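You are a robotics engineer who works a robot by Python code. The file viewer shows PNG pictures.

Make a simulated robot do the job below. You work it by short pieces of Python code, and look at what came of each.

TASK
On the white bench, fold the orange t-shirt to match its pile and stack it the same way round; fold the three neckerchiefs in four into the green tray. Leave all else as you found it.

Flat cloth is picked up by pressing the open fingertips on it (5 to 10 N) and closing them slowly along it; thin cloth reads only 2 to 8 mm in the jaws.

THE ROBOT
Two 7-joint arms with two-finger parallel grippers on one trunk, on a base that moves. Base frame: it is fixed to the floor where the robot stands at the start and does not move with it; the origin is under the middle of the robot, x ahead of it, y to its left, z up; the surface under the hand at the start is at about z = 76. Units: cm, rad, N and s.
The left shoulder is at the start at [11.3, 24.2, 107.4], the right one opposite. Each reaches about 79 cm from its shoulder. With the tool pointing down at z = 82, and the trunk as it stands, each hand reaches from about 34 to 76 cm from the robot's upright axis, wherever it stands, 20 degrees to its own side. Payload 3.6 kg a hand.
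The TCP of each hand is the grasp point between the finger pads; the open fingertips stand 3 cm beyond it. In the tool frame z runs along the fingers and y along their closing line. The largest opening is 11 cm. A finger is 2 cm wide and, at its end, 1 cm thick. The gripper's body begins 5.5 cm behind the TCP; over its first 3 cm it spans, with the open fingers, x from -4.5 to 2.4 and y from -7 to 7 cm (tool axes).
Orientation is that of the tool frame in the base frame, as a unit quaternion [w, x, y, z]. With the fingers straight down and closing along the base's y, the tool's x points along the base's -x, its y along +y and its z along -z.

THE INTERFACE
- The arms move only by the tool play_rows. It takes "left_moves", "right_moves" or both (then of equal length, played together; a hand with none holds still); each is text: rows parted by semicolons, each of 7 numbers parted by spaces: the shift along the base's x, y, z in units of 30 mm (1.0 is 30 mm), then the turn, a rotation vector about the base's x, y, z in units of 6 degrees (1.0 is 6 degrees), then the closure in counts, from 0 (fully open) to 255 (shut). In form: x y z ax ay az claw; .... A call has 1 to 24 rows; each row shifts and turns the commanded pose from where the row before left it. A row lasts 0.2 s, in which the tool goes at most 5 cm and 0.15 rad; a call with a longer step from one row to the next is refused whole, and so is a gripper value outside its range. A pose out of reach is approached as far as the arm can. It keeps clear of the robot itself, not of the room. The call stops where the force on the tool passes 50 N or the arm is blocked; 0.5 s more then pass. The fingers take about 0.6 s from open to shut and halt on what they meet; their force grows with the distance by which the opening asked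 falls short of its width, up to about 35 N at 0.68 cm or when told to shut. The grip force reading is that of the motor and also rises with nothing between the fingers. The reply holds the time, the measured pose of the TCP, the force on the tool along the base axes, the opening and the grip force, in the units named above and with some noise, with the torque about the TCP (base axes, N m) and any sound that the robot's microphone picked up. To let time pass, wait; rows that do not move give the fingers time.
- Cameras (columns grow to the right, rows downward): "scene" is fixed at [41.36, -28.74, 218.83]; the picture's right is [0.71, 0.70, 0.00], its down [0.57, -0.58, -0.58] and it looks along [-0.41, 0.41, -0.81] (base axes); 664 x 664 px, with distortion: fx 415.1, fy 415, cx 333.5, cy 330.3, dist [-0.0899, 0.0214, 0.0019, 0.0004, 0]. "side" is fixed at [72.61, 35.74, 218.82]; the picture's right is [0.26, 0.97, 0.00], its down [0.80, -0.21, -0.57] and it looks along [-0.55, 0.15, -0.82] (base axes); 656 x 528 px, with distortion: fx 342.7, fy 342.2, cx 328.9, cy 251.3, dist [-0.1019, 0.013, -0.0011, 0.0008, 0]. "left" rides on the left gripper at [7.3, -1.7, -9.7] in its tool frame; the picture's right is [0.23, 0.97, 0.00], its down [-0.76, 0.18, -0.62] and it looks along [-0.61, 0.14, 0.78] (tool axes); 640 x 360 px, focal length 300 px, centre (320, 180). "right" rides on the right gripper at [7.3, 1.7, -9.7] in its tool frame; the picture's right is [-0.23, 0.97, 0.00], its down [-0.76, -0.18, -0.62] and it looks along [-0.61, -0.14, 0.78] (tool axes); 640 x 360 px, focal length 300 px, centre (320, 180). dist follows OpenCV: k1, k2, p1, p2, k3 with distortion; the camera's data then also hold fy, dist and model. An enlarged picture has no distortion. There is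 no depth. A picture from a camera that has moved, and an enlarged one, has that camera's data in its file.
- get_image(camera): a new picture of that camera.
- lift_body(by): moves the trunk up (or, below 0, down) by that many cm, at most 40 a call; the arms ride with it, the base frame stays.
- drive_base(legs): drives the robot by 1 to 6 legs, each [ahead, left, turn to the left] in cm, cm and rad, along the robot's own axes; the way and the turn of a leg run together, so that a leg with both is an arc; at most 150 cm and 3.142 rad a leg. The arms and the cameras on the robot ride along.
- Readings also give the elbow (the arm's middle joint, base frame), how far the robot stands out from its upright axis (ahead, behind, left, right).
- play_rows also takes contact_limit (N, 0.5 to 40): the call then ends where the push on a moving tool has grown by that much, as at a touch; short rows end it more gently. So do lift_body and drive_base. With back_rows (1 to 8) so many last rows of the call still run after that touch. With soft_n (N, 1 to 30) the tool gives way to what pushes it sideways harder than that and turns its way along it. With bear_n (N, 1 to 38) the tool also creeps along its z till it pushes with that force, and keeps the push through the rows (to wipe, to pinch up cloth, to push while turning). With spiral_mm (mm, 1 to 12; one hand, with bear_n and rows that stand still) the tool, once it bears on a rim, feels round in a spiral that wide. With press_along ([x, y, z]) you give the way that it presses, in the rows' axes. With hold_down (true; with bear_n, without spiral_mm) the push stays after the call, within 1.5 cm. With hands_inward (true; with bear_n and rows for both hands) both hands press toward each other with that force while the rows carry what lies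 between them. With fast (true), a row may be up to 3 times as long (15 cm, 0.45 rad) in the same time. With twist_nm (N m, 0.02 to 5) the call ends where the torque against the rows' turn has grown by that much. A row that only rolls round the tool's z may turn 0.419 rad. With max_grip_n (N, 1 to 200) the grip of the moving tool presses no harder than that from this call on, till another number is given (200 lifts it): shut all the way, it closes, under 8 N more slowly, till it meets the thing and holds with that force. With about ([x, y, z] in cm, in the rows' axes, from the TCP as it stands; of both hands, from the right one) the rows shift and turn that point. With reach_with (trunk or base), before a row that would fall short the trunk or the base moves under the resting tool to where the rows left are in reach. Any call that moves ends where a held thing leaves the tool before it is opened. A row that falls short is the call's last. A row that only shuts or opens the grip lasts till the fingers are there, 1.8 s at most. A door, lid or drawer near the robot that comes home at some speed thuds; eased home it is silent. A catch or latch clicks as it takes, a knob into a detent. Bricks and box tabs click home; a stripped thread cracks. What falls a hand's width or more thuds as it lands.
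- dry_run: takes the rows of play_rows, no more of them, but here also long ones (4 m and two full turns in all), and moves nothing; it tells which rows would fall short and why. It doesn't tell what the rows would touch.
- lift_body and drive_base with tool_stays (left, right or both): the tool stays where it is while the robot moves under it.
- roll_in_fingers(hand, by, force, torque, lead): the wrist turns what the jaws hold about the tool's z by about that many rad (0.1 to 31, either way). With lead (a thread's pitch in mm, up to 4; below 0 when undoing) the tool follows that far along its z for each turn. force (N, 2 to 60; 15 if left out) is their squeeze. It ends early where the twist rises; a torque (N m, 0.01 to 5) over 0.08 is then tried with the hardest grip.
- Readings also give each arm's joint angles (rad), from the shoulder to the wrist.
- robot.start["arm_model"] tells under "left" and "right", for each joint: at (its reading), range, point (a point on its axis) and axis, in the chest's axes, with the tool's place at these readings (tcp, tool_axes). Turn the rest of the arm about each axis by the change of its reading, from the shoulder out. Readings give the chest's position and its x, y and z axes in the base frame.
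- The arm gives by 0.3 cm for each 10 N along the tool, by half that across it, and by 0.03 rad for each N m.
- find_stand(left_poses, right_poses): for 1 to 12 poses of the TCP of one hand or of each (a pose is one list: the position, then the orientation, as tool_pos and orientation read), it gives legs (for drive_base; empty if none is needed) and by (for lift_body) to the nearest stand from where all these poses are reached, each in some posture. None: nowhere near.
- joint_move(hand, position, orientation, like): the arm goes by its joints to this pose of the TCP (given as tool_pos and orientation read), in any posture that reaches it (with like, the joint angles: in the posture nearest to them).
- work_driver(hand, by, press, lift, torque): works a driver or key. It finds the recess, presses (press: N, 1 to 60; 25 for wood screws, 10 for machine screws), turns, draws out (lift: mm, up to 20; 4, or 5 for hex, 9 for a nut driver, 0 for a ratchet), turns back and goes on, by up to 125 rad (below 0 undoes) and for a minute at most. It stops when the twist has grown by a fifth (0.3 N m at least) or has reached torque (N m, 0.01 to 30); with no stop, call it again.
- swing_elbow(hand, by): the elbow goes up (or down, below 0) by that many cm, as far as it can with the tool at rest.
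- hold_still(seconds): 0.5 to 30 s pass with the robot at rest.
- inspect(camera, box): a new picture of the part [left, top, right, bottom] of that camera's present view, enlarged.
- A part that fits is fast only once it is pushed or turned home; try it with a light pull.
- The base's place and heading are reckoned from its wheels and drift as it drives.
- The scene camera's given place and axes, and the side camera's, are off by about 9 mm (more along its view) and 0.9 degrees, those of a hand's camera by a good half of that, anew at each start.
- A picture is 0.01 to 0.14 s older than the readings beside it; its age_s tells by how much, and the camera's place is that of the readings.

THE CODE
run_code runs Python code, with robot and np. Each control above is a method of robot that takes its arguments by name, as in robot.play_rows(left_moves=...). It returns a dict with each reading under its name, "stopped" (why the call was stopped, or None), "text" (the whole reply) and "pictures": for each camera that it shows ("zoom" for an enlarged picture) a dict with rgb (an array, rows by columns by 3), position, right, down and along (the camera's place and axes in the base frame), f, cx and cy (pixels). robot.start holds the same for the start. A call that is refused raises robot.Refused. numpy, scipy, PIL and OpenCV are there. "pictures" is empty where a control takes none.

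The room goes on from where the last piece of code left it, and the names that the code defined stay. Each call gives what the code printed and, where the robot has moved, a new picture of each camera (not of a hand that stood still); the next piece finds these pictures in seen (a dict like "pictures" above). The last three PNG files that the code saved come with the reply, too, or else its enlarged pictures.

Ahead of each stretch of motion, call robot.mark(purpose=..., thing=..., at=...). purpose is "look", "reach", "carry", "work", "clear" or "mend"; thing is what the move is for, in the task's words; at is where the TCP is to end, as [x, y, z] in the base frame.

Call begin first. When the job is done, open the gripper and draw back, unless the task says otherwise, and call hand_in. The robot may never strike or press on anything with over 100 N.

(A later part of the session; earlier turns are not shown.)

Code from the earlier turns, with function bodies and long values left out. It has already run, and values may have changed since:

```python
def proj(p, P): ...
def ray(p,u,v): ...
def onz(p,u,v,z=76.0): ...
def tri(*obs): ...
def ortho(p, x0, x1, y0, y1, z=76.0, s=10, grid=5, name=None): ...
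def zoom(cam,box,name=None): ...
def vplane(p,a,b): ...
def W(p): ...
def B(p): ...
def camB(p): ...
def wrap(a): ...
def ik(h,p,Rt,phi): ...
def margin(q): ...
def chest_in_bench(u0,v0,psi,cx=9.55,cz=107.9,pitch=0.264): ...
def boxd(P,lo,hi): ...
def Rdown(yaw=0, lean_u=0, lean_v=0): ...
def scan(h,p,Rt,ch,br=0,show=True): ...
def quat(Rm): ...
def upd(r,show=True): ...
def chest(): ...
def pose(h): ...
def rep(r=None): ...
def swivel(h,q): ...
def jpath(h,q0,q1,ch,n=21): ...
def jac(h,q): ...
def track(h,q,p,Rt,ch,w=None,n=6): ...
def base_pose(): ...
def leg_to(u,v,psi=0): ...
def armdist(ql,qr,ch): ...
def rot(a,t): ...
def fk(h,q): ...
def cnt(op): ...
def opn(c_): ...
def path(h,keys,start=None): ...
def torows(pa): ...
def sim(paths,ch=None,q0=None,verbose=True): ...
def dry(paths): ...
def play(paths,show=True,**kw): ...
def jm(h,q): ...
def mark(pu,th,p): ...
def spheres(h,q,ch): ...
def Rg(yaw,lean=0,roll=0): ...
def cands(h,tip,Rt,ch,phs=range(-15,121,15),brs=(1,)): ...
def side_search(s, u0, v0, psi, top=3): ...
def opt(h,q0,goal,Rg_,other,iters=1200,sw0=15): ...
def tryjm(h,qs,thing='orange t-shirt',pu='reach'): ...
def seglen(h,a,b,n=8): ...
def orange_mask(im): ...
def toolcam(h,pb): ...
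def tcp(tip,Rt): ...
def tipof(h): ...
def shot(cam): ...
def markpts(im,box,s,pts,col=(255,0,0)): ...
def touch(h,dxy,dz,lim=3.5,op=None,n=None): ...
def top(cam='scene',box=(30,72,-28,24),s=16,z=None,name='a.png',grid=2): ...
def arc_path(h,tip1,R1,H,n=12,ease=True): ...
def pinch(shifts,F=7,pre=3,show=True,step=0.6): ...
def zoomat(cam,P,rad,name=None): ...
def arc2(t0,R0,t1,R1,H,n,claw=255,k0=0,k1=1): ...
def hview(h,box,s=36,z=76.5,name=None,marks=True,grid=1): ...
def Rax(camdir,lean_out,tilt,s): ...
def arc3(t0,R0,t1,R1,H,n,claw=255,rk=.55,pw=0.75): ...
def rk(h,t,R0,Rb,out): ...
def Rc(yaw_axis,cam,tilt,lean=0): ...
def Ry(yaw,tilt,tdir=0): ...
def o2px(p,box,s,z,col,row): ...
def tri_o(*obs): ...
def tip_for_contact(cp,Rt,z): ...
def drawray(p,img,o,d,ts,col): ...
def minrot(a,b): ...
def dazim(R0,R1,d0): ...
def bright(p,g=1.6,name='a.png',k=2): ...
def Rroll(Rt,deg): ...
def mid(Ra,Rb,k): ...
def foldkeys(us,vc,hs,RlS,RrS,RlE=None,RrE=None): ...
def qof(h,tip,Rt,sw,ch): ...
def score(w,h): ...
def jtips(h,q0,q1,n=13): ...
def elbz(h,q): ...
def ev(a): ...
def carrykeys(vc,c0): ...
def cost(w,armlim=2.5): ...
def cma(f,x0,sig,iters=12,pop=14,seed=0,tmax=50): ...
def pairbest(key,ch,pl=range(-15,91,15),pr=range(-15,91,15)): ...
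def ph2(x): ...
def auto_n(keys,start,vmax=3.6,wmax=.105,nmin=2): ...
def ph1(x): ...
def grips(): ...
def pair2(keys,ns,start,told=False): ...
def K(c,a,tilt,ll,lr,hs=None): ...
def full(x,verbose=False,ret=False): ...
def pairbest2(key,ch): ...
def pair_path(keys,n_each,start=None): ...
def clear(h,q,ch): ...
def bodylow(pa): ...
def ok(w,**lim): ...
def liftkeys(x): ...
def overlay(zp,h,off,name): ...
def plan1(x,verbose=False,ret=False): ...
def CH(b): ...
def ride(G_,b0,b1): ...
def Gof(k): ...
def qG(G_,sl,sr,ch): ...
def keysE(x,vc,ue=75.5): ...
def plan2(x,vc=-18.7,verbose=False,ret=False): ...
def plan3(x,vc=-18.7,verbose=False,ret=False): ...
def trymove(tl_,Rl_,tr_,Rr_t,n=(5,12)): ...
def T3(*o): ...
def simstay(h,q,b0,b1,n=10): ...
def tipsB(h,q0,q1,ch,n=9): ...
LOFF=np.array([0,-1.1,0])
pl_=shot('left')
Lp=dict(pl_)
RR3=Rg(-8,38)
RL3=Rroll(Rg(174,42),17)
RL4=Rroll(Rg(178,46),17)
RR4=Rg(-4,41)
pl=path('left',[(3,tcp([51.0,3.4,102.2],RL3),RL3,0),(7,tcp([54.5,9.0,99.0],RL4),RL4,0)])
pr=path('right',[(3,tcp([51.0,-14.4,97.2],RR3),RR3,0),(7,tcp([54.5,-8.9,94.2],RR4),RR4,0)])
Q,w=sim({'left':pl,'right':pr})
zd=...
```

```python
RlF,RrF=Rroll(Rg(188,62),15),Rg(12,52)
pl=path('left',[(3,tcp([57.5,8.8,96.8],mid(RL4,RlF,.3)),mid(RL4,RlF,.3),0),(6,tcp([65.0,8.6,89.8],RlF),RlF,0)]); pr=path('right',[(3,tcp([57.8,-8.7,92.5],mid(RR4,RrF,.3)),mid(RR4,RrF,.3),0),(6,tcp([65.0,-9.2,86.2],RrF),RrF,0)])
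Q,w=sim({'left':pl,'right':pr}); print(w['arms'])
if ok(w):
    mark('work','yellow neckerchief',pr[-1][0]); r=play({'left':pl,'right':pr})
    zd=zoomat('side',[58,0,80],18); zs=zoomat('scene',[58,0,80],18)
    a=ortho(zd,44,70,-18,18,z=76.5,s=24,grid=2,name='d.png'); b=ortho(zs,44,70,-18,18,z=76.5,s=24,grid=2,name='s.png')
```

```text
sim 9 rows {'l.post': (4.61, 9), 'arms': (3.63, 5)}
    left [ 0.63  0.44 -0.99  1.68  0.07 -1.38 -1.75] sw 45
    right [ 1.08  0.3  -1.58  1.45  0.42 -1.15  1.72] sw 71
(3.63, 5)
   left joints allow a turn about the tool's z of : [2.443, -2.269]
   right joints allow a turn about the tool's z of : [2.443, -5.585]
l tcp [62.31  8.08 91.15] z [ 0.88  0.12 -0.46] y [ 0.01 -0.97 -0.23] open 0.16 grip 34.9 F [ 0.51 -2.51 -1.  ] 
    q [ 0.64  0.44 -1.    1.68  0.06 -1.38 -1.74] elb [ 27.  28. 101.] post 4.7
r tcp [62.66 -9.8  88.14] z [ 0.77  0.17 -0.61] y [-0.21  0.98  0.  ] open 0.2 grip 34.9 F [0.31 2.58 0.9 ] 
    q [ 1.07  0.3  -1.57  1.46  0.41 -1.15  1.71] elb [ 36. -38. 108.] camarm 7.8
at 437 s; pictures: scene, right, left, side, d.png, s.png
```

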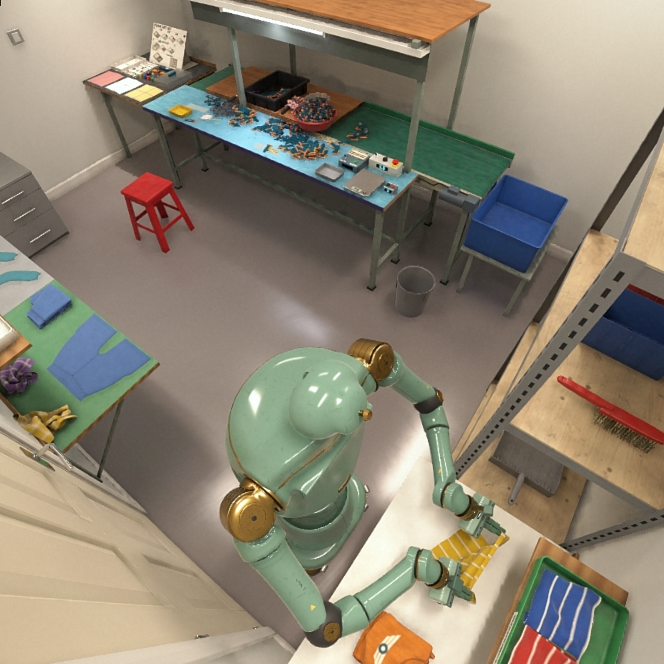

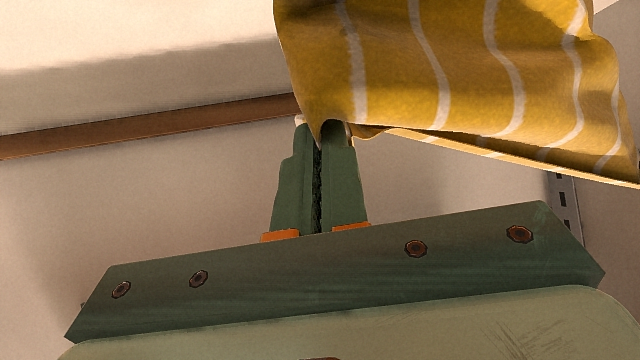

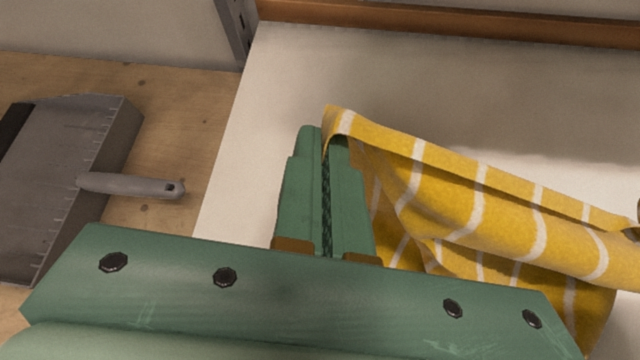

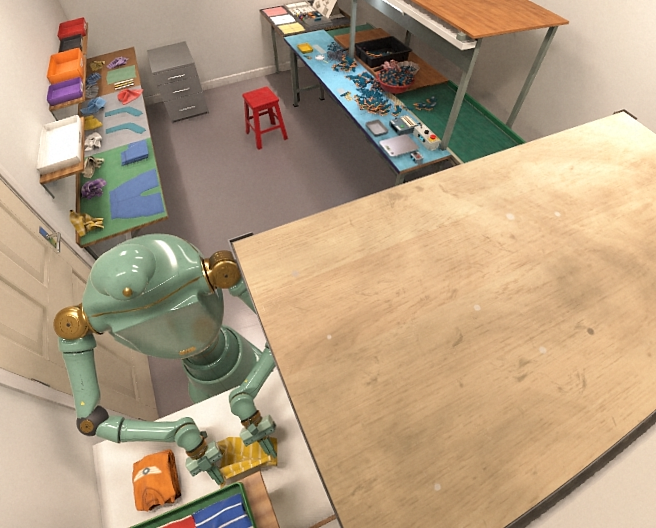

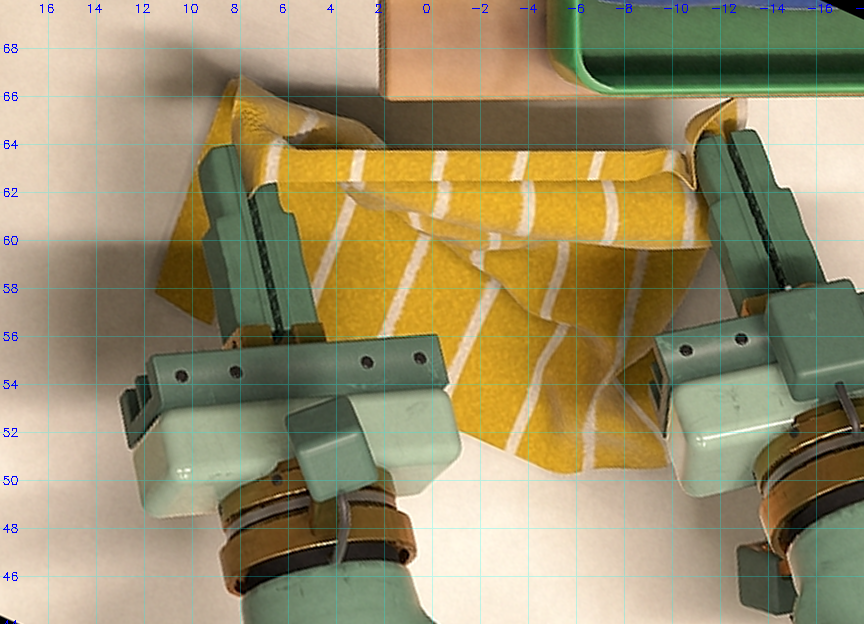

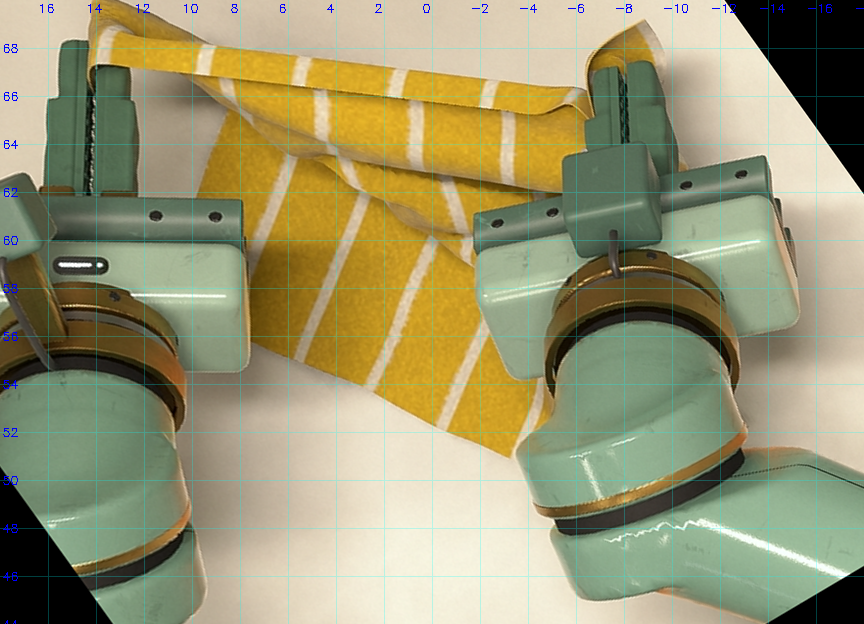

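```python
RlG,RrG=Rroll(Rg(188,64),15),Rg(18,56)
pl=path('left',[(7,tcp([67.3,7.0,91.5],RlG),RlG,0)]); pr=path('right',[(7,tcp([71.0,-10.0,89.5],RrG),RrG,0)])
print(np.linalg.norm(np.array([67.3,8.1,91.5])-[71,-10,89.5]),np.linalg.norm(tipof('left')-LOFF-tipof('right')))
Q,w=sim({'left':pl,'right':pr}); print(w['arms'])
if ok(w):
    mark('work','yellow neckerchief',pr[-1][0]); r=play({'left':pl,'right':pr})
    zd=zoomat('side',[58,0,80],18); zs=zoomat('scene',[58,0,80],18)
    a=ortho(zd,46,74,-19,17,z=76.5,s=24,grid=2,name='d.png'); b=ortho(zs,46,74,-19,17,z=76.5,s=24,grid=2,name='s.png')
```

```text
18.582249594707314 19.1652030011981
sim 7 rows {'l.post': (3.57, 7), 'arms': (4.11, 1)}
    left [ 0.7   0.38 -1.01  1.61  0.06 -1.37 -1.75] sw 45
    right [ 1.19  0.3  -1.6   1.29  0.41 -0.85  1.54] sw 78
(4.11, 1)
   left joints allow a turn about the tool's z of : [2.443, -2.269]
   right joints allow a turn about the tool's z of : [2.793, -5.411]
l tcp [64.63  6.79 92.87] z [ 0.89  0.13 -0.45] y [ 0.03 -0.97 -0.23] open 0.16 grip 35.5 F [ 1.17 -0.29  0.1 ] 
    q [ 0.7   0.38 -1.    1.62  0.07 -1.39 -1.75] elb [ 29.  26. 101.] post 3.6
r tcp [ 68.65 -10.74  91.07] z [ 0.79  0.25 -0.56] y [-0.3   0.95  0.  ] open 0.2 grip 35.1 F [-0.33  0.46 -0.1 ] 
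    q [ 1.2   0.3  -1.6   1.3   0.42 -0.86  1.54] elb [ 38. -38. 111.] shelf 7.7
at 439 s; pictures: scene, right, left, side, d.png, s.png
```

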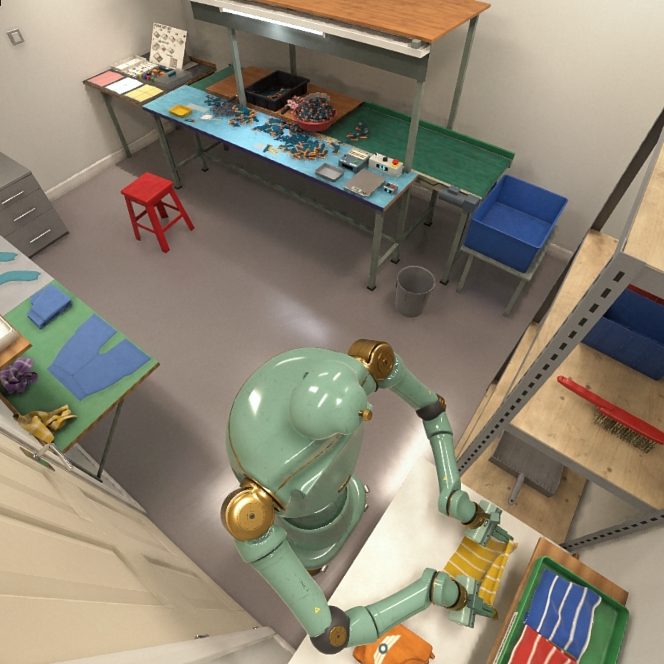

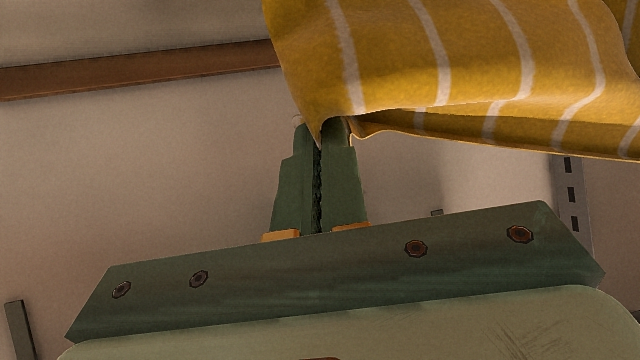

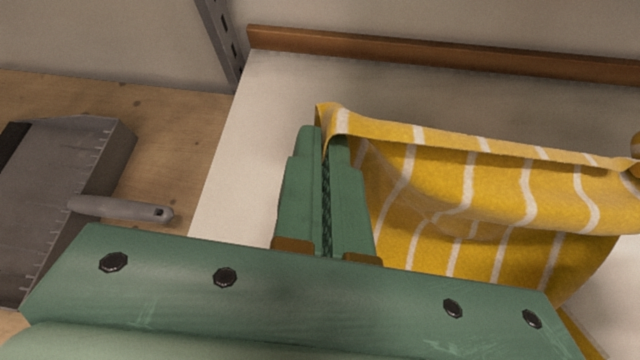

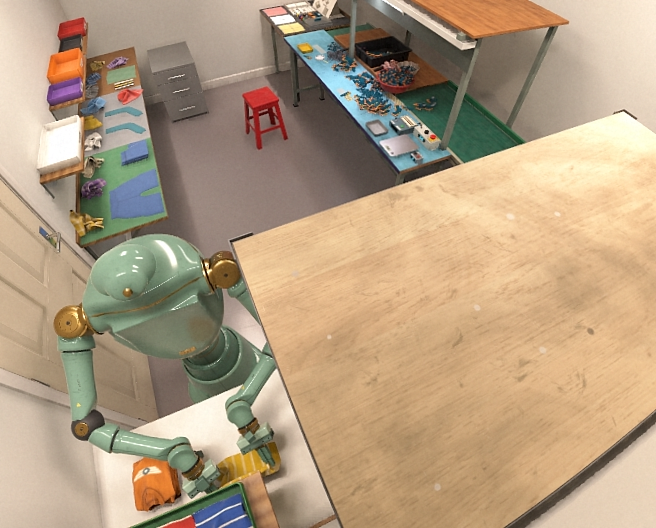

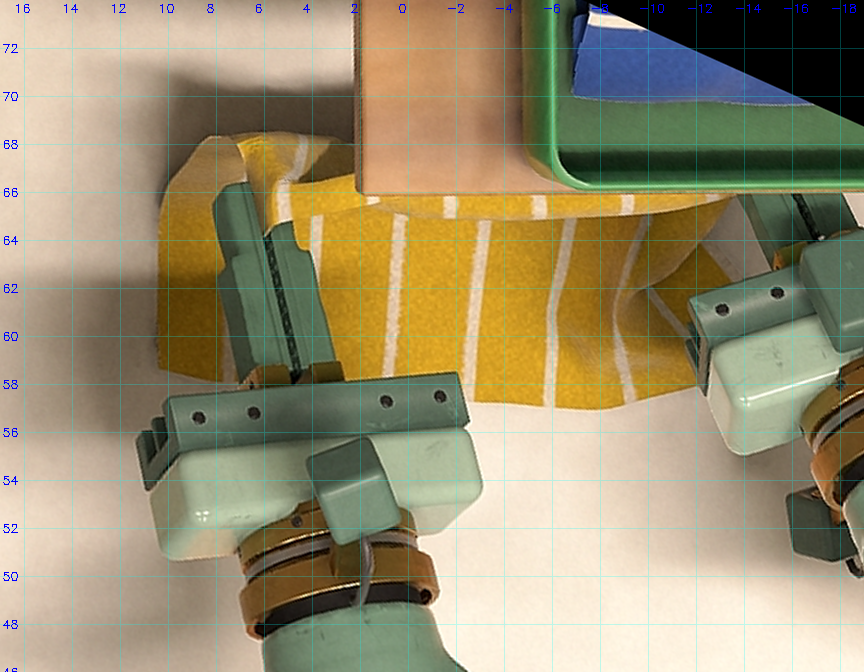

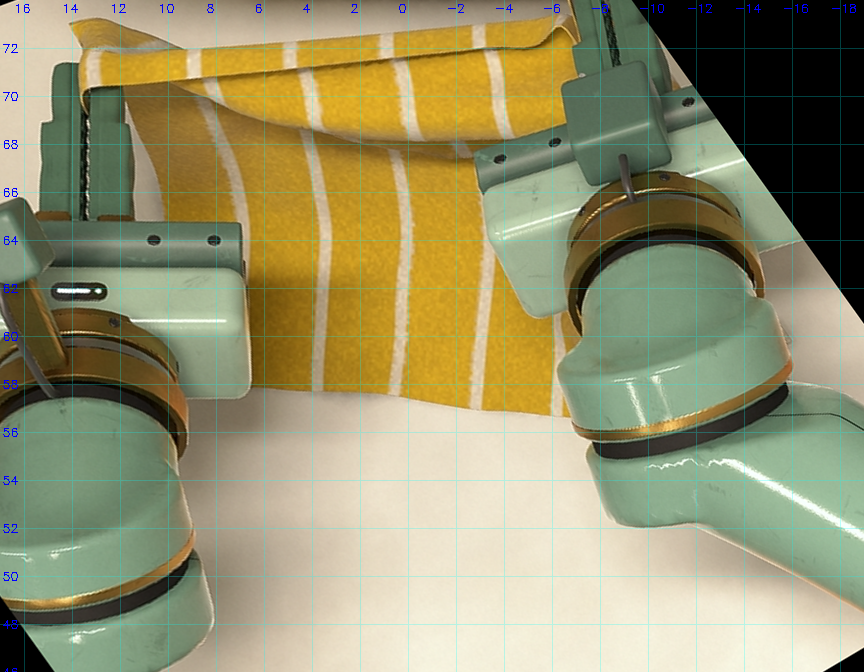

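```python
zl=camB(zoom('left',[460,150,640,360])); bright(zl,1.4,'l.png',2)
zd=zoomat('side',[62,-12,78],7); bright(zd,1.1,'d.png',2); zs=zoomat('scene',[64,-13,80],9); bright(zs,1.1,'s.png',1)
```

```text
at 439 s; pictures: l.png, d.png, s.png
```

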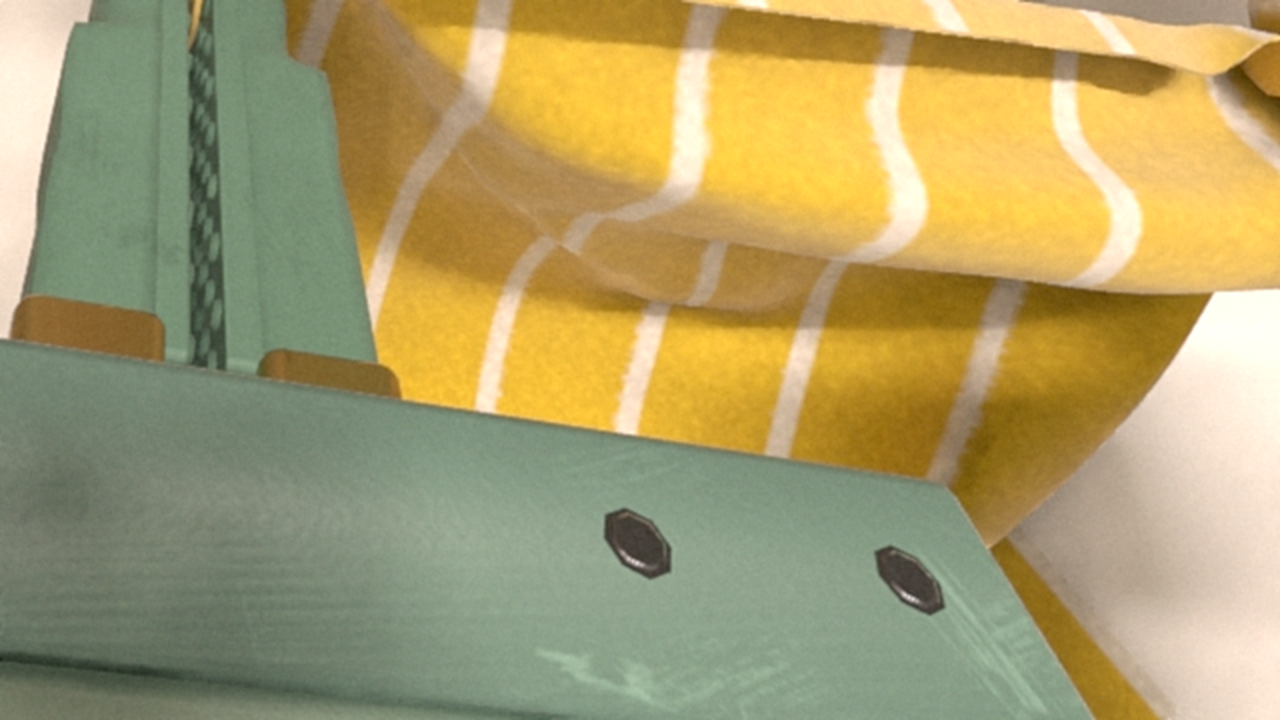

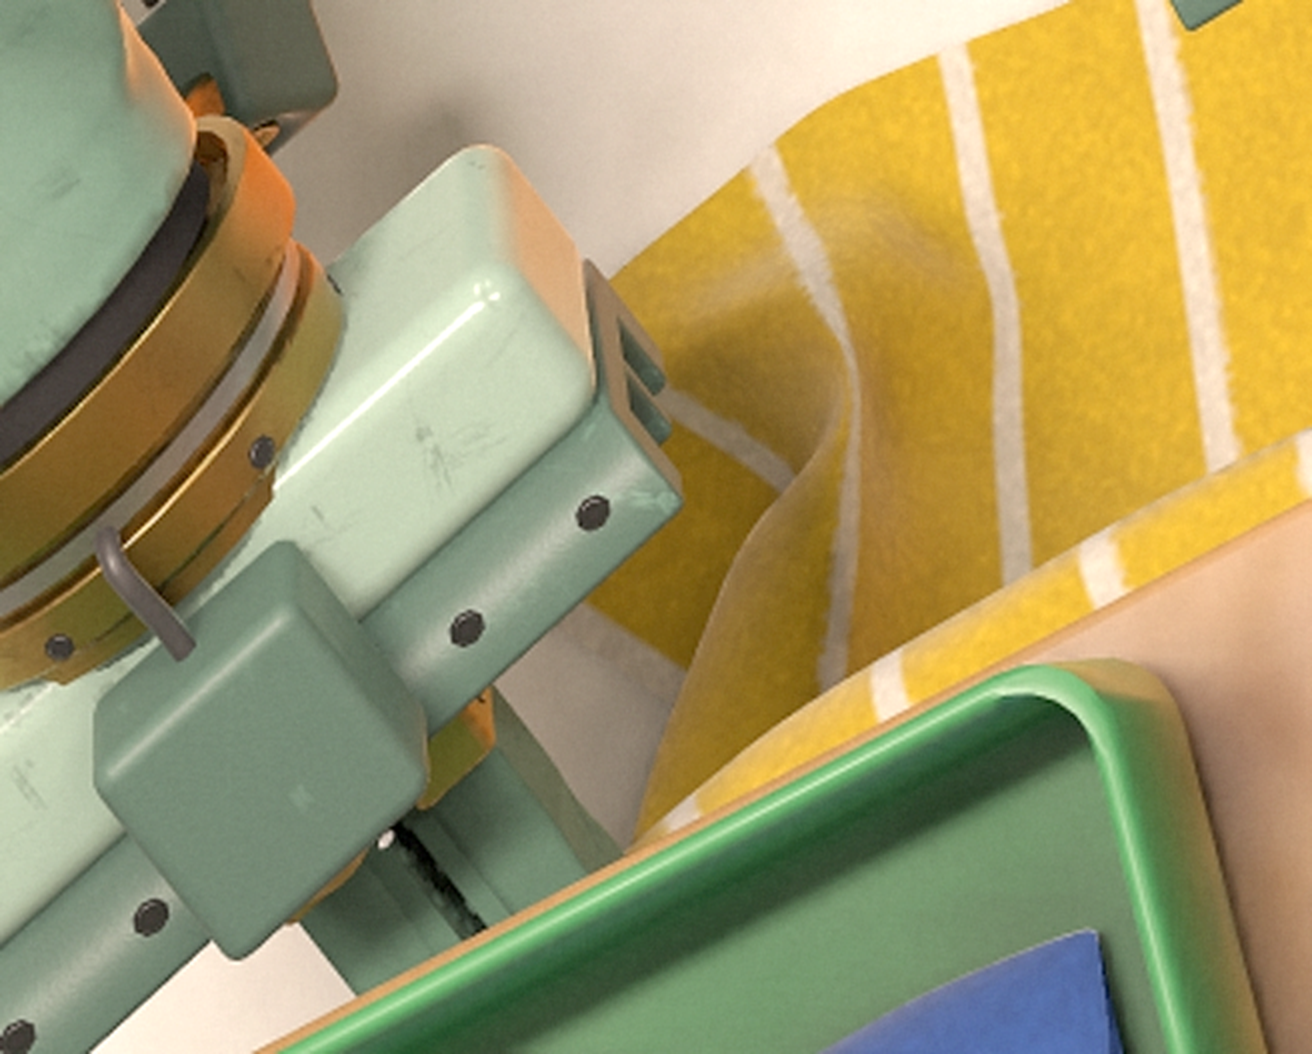

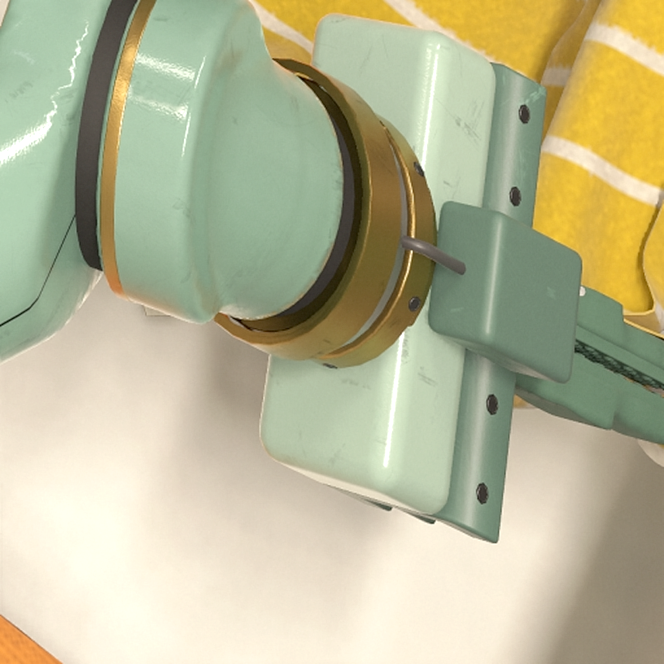

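```python
for RrH,RlH in[(Rroll(Rg(16,54),70),Rroll(Rg(182,62),15)),(Rroll(Rg(10,50),65),Rroll(Rg(178,62),15))]:
    pl=path('left',[(9,tcp([67.0,4.3,96.8],RlH),RlH,0)]); pr=path('right',[(9,tcp([69.5,-13.0,93.8],RrH),RrH,0)])
    Q,w=sim({'left':pl,'right':pr}); print(w['arms'],ok(w),RrH[:,2]-RrH[:,0],RrH[:,1])
```

```text
sim 9 rows {'l.post': (2.77, 9), 'r.shelf': (3.65, 9), 'arms': (3.35, 9)}
    left [ 0.77  0.39 -0.97  1.75  0.26 -1.46 -1.89] sw 44
    right [ 0.94  0.36 -1.1   1.52  0.53 -1.13  2.39] sw 53
NOT OK {'l.post': (2.77, 9)}
(3.35, 9) False [ 1.23 -0.62 -0.31] [0.44 0.48 0.76]
sim 9 rows {'l.post': (1.95, 9), 'r.shelf': (3.05, 9), 'arms': (2.62, 9)}
    left [ 0.79  0.44 -1.    1.77  0.29 -1.38 -1.94] sw 48
    right [ 0.97  0.31 -1.1   1.49  0.59 -1.3   2.42] sw 52
NOT OK {'l.post': (1.95, 9)}
(2.62, 9) False [ 1.18 -0.71 -0.32] [0.5  0.52 0.69]
at 439 s; pictures: none, as the robot has not moved
```

```python
RrH,RlH=Rroll(Rg(15,54),78),Rroll(Rg(187,62),15)
pl=path('left',[(10,tcp([67.0,4.3,96.8],RlH),RlH,0)]); pr=path('right',[(10,tcp([69.5,-13.0,93.8],RrH),RrH,0)])
Q,w=sim({'left':pl,'right':pr}); print(w['arms'],RrH[:,2]-RrH[:,0])
if ok(w):
    mark('work','yellow neckerchief',pr[-1][0]); r=play({'left':pl,'right':pr})
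    zd=zoomat('side',[60,-4,80],16); zs=zoomat('scene',[60,-4,82],16,'s.png')
    a=ortho(zd,48,74,-22,14,z=76.5,s=24,grid=2,name='d.png'); pr_=shot('right'); bright(pr_,1.5,'r.png',2)
```

```text
sim 10 rows {'l.post': (3.55, 1), 'r.shelf': (3.38, 10), 'arms': (2.09, 10)}
    left [ 0.75  0.32 -0.94  1.71  0.22 -1.56 -1.84] sw 40
    right [ 0.9   0.33 -1.03  1.52  0.51 -1.16  2.5 ] sw 49
(2.09, 10) [ 1.15 -0.7  -0.42]
   left joints allow a turn about the tool's z of : [2.443, -2.094]
   right joints allow a turn about the tool's z of : [1.222, -6.283]
l tcp [64.36  3.96 98.17] z [ 0.88  0.1  -0.46] y [-0.   -0.97 -0.22] open 0.16 grip 35.0 F [ 0.76 -0.32 -0.2 ] 
    q [ 0.74  0.33 -0.94  1.72  0.21 -1.55 -1.83] elb [ 30.  25. 102.] post 3.7
r tcp [ 67.12 -13.72  95.55] z [ 0.79  0.2  -0.58] y [0.5  0.35 0.79] open 0.2 grip 35.0 F [-0.04  0.41 -0.1 ] 
    q [ 0.89  0.34 -1.04  1.52  0.5  -1.16  2.5 ] elb [ 33. -39. 105.] shelf 3.5
at 441 s; pictures: scene, right, left, side, s.png, d.png, r.png
```

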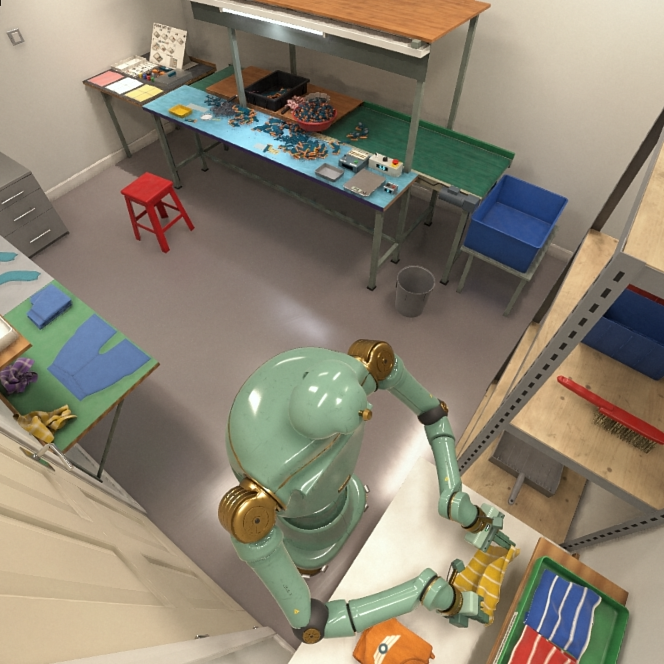

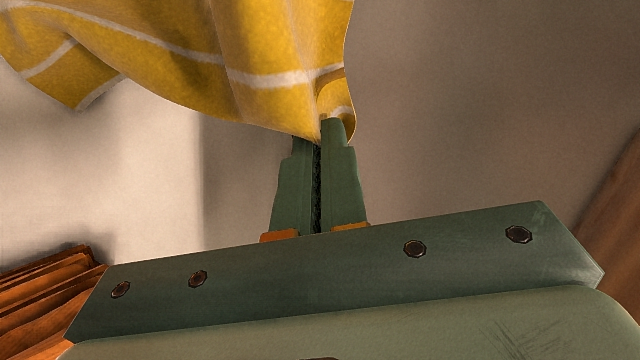

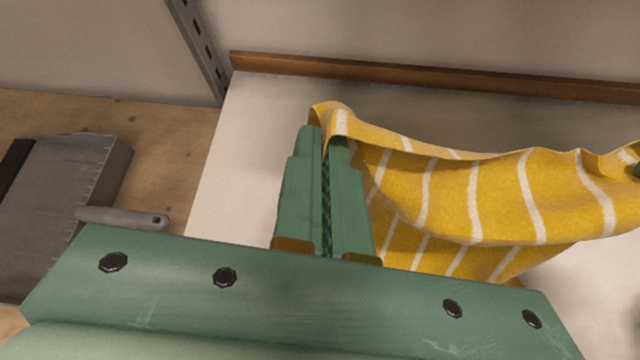

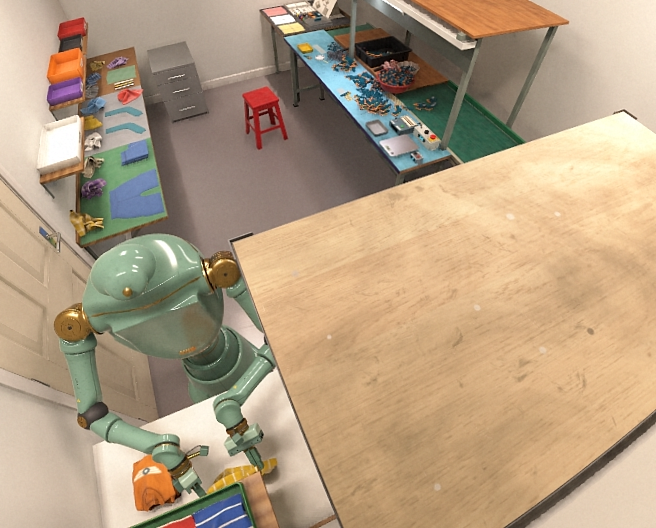

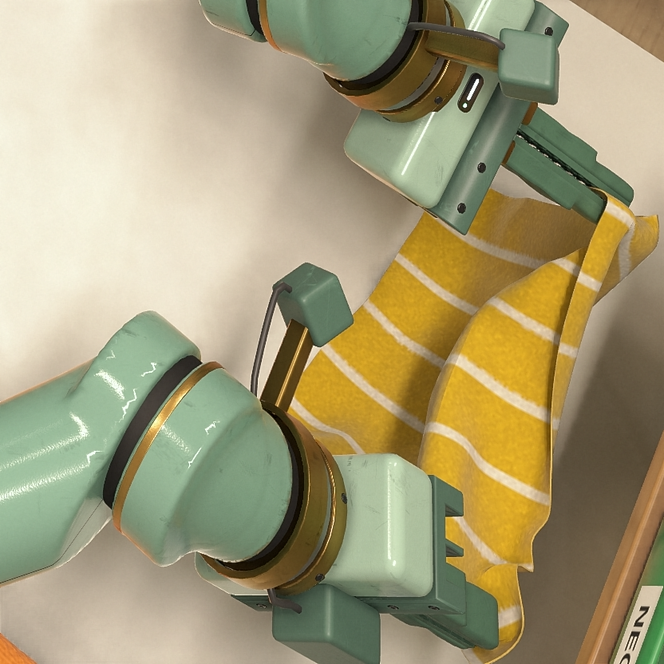

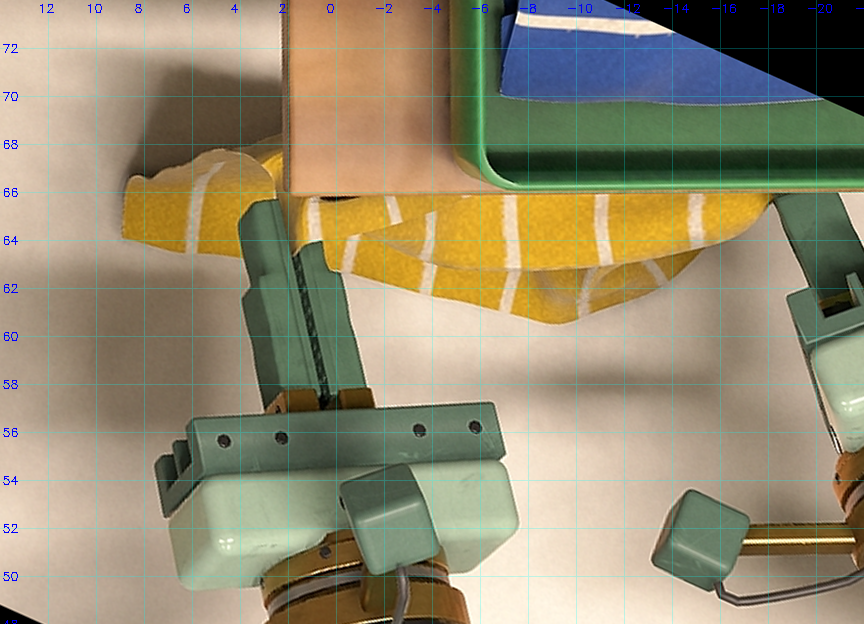

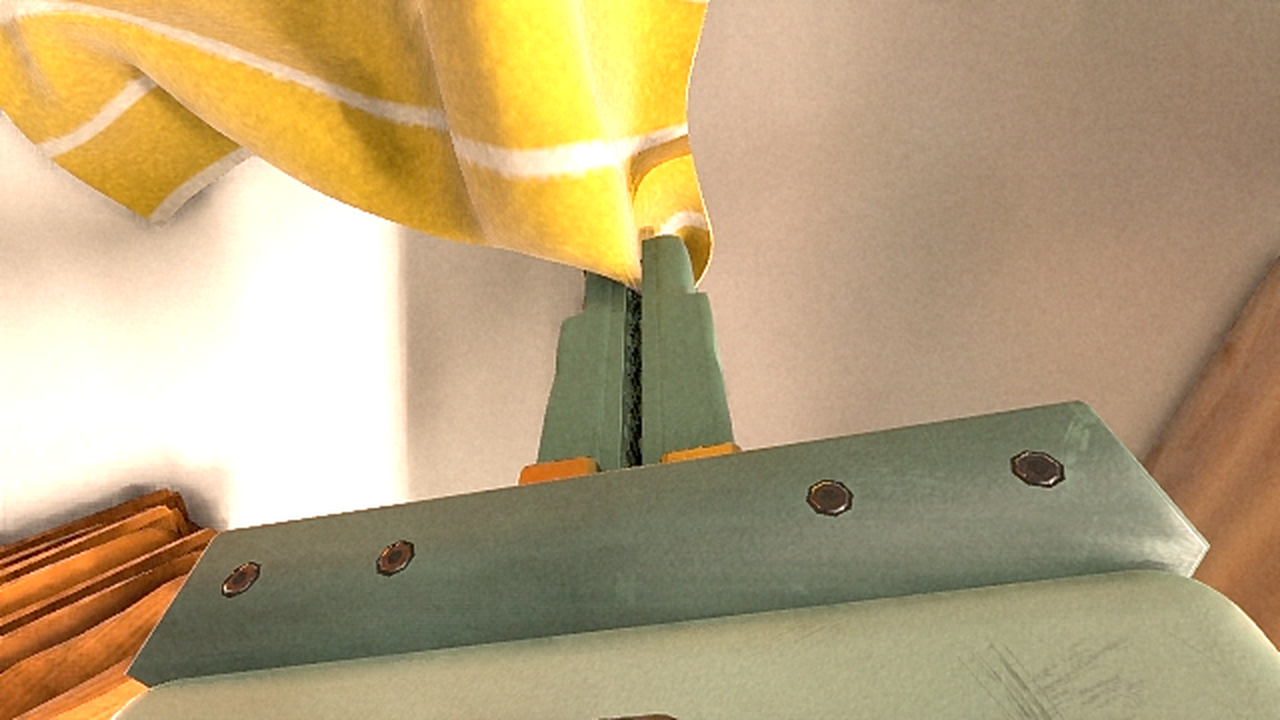

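```python
Lk=[(4,[66,3.6,104.3],Rroll(Rg(186,60),15)),(3,[64.8,4.3,101.7],Rroll(Rg(186,58),15)),(5,[60,8.5,98],Rroll(Rg(186,55),15)),(7,[51,8.8,89.3],Rroll(Rg(182,45),15))]
for roll,yaw in[(70,22),(60,22),(70,30)]:
    Rk=[(4,[67,-13.7,100.8],Rroll(Rg(18,54),76)),(3,[65.5,-13.1,97.2],Rroll(Rg(19,54),74)),(5,[60.5,-8.9,94],Rroll(Rg(yaw,52),roll)),(7,[51,-8.6,85.7],Rroll(Rg(yaw,45),roll))]
    pl=path('left',[(n,tcp(t,R_),R_,0) for n,t,R_ in Lk]); pr=path('right',[(n,tcp(t,R_),R_,0) for n,t,R_ in Rk])
    Q,w=sim({'left':pl,'right':pr}); print(roll,yaw,w['arms'],ok(w))
```

```text
sim 19 rows {'l.post': (3.11, 3), 'r.shelf': (3.07, 1), 'arms': (2.44, 1)}
    left [ 0.37  0.57 -0.86  2.18  0.46 -1.75 -1.84] sw 39
    right [ 0.61  0.41 -1.21  1.93  0.42 -1.44  2.58] sw 40
70 22 (2.44, 1) True
sim 19 rows {'l.post': (3.11, 3), 'r.shelf': (3.07, 1), 'arms': (2.44, 1)}
    left [ 0.37  0.57 -0.86  2.18  0.46 -1.75 -1.84] sw 39
    right [ 0.66  0.43 -1.27  1.93  0.44 -1.43  2.46] sw 43
60 22 (2.44, 1) True
sim 19 rows {'l.post': (3.11, 3), 'r.shelf': (3.07, 1), 'arms': (2.44, 1)}
    left [ 0.37  0.57 -0.86  2.18  0.46 -1.75 -1.84] sw 39
    right [ 0.65  0.47 -1.23  1.93  0.48 -1.29  2.42] sw 46
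70 30 (2.44, 1) True
at 441 s; pictures: none, as the robot has not moved
```

```python
Rk=[(4,[67,-13.7,100.8],Rroll(Rg(18,54),76)),(3,[65.5,-13.1,97.2],Rroll(Rg(18,54),76)),(5,[60.5,-8.9,94],Rroll(Rg(19,52),74)),(7,[51,-8.6,85.7],Rroll(Rg(20,45),72))]
pl=path('left',[(n,tcp(t,R_),R_,0) for n,t,R_ in Lk]); pr=path('right',[(n,tcp(t,R_),R_,0) for n,t,R_ in Rk])
Q,w=sim({'left':pl,'right':pr})
if ok(w):
    mark('mend','yellow neckerchief',pr[-1][0]); r=play({'left':pl[:5],'right':pr[:5]},show=False); zd0=zoomat('side',[64,-4,85],15,'a.png')
    if not r['stopped']: r=play({'left':pl[4:],'right':pr[4:]})
    zd=zoomat('side',[58,-1,80],18); zs=zoomat('scene',[58,-1,80],18)
    a=ortho(zd,46,72,-19,17,z=76.5,s=24,grid=2,name='d.png'); b=ortho(zs,46,72,-19,17,z=76.5,s=24,grid=2,name='s.png')
```

```text
sim 19 rows {'l.post': (3.11, 3), 'r.shelf': (3.07, 1), 'arms': (2.44, 1)}
    left [ 0.37  0.57 -0.86  2.18  0.46 -1.75 -1.84] sw 39
    right [ 0.6   0.39 -1.2   1.92  0.41 -1.47  2.65] sw 38
   left joints allow a turn about the tool's z of : [2.443, -2.094]
   right joints allow a turn about the tool's z of : [1.047, -6.283]
l tcp [48.88  8.8  91.43] z [ 0.7   0.02 -0.71] y [-0.15 -0.97 -0.18] open 0.16 grip 34.6 F [ 0.97 -0.26 -0.1 ] 
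    q [ 0.36  0.56 -0.84  2.18  0.47 -1.76 -1.85] elb [20. 32. 99.] post 6.7
r tcp [49.05 -9.18 87.89] z [ 0.66  0.25 -0.71] y [0.53 0.52 0.67] open 0.2 grip 35.4 F [ 0.15  0.28 -0.2 ] 
    q [ 0.59  0.38 -1.19  1.93  0.43 -1.48  2.63] elb [ 26. -41.  99.] camarm 9.0
at 448 s; pictures: scene, right, left, side, a.png, d.png, s.png
```

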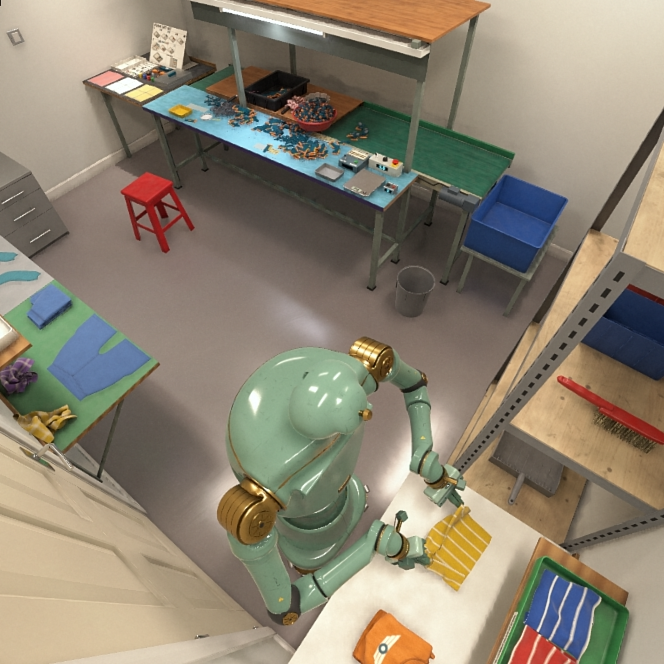

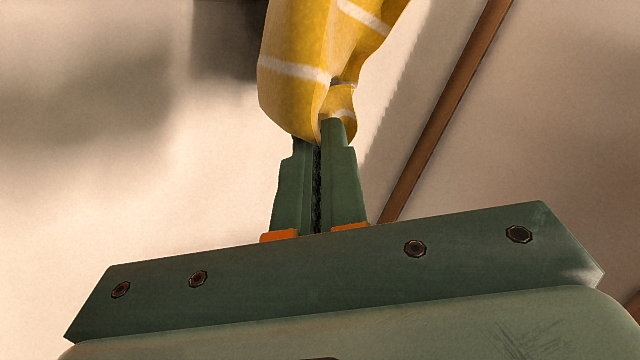

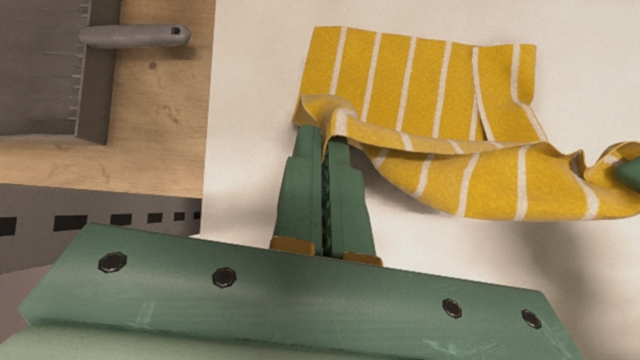

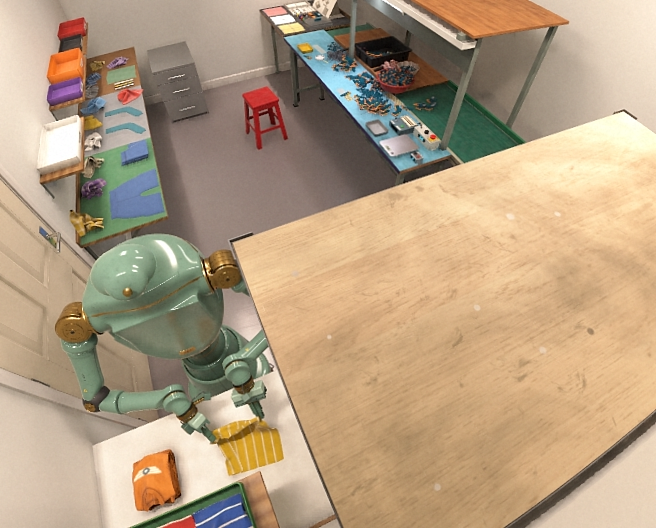

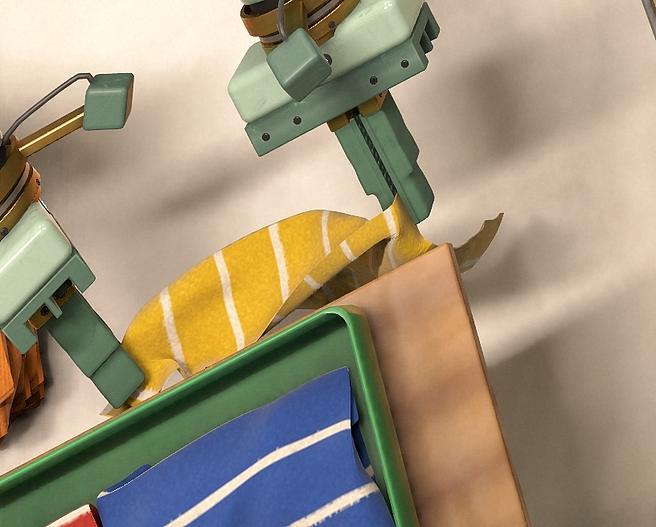

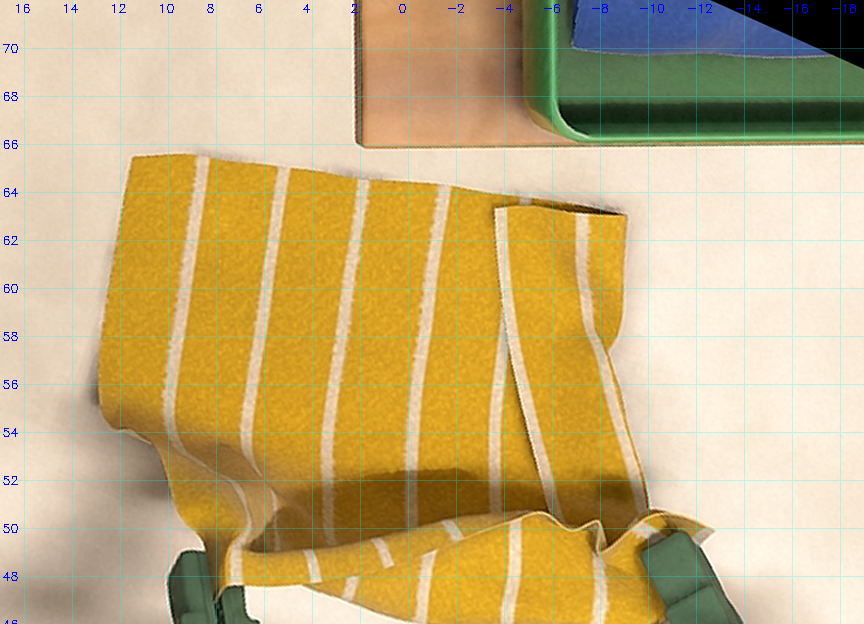

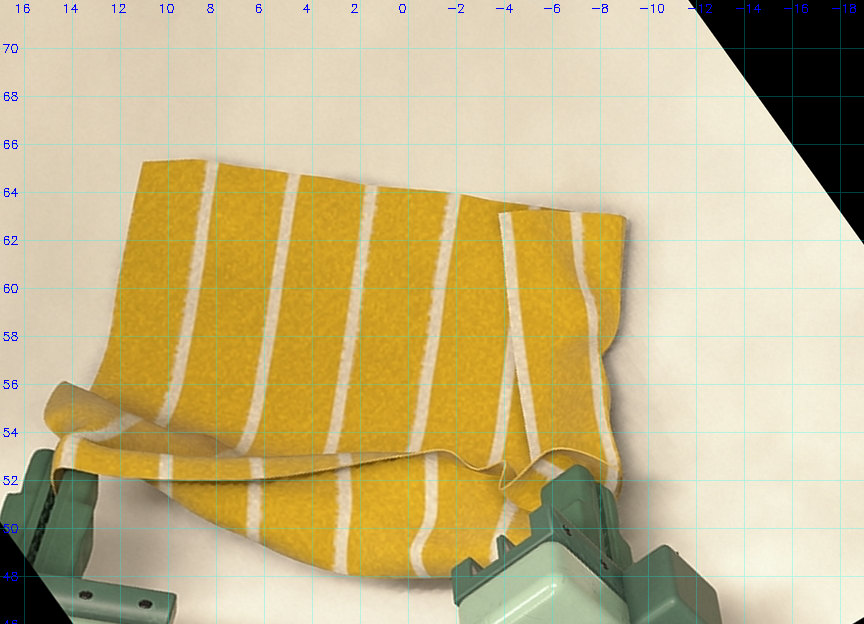

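```python
RlE,RrE=Rroll(Rg(178,36),22),Rroll(Rg(14,32),10)
Lk=[(6,[46,10.4,84],Rroll(Rg(180,41),18)),(6,[41.0,11.6,78.7],RlE)]
Rk=[(6,[46,-7.4,81.8],Rroll(Rg(17,38),42)),(6,[41.3,-6.3,78.4],RrE)]
pl=path('left',[(n,tcp(t,R_),R_,0) for n,t,R_ in Lk]); pr=path('right',[(n,tcp(t,R_),R_,0) for n,t,R_ in Rk])
Q,w=sim({'left':pl,'right':pr}); print(ok(w),w['arms'])
paL=path('left',[(2,None,None,1.9),(1,None,None,None),(3,pl[-1][0]+[-3.2,0.8,1.5],None,None)],start=pl[-1]); paR=path('right',[(2,None,None,2.4),(1,None,None,None),(3,pr[-1][0]+[-4.2,-1.0,1.5],None,None)],start=pr[-1])
Q2,w2=sim({'left':paL,'right':paR},q0=Q); print(ok(w2))
```

```text
sim 12 rows {'r.torso': (4.4, 12)}
    left [ 0.18  0.77 -1.01  2.15  0.29 -1.46 -1.91] sw 48
    right [ 0.71  0.3  -1.57  1.86  0.59 -1.72  2.06] sw 41
True (5.31, 1)
sim 6 rows {'l.torso': (2.94, 6), 'r.torso': (0.08, 6)}
    left [ 0.1   0.84 -1.01  2.27  0.26 -1.5  -1.86] sw 47
    right [ 0.63  0.34 -1.58  2.01  0.58 -1.87  2.14] sw 34
True
at 448 s; pictures: none, as the robot has not moved
```

```python
mark('work','yellow neckerchief',pr[-1][0]); r=play({'left':pl,'right':pr})
zd=zoomat('side',[52,1,78],19); zs=zoomat('scene',[52,1,78],19)
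a=ortho(zd,34,68,-17,19,z=76.5,s=22,grid=2,name='d.png'); b=ortho(zs,34,68,-17,19,z=76.5,s=22,grid=2,name='s.png')
```

```text
left joints allow a turn about the tool's z of : [2.269, -2.793]
   right joints allow a turn about the tool's z of : [1.92, -5.934]
l tcp [39.18 11.61 81.14] z [ 0.59 -0.02 -0.81] y [-0.34 -0.92 -0.22] open 0.16 grip 35.2 F [ 0.87 -0.24  0.  ] 
    q [ 0.18  0.78 -1.02  2.15  0.28 -1.46 -1.9 ] elb [ 14.  37. 101.] torso 5.0
r tcp [39.77 -6.78 80.89] z [ 0.52  0.13 -0.85] y [-0.1   0.99  0.09] open 0.2 grip 35.4 F [-0.08  0.11  0.  ] 
    q [ 0.7   0.3  -1.57  1.86  0.58 -1.71  2.05] elb [ 28. -38. 100.] torso 4.4
at 451 s; pictures: scene, right, left, side, d.png, s.png
```

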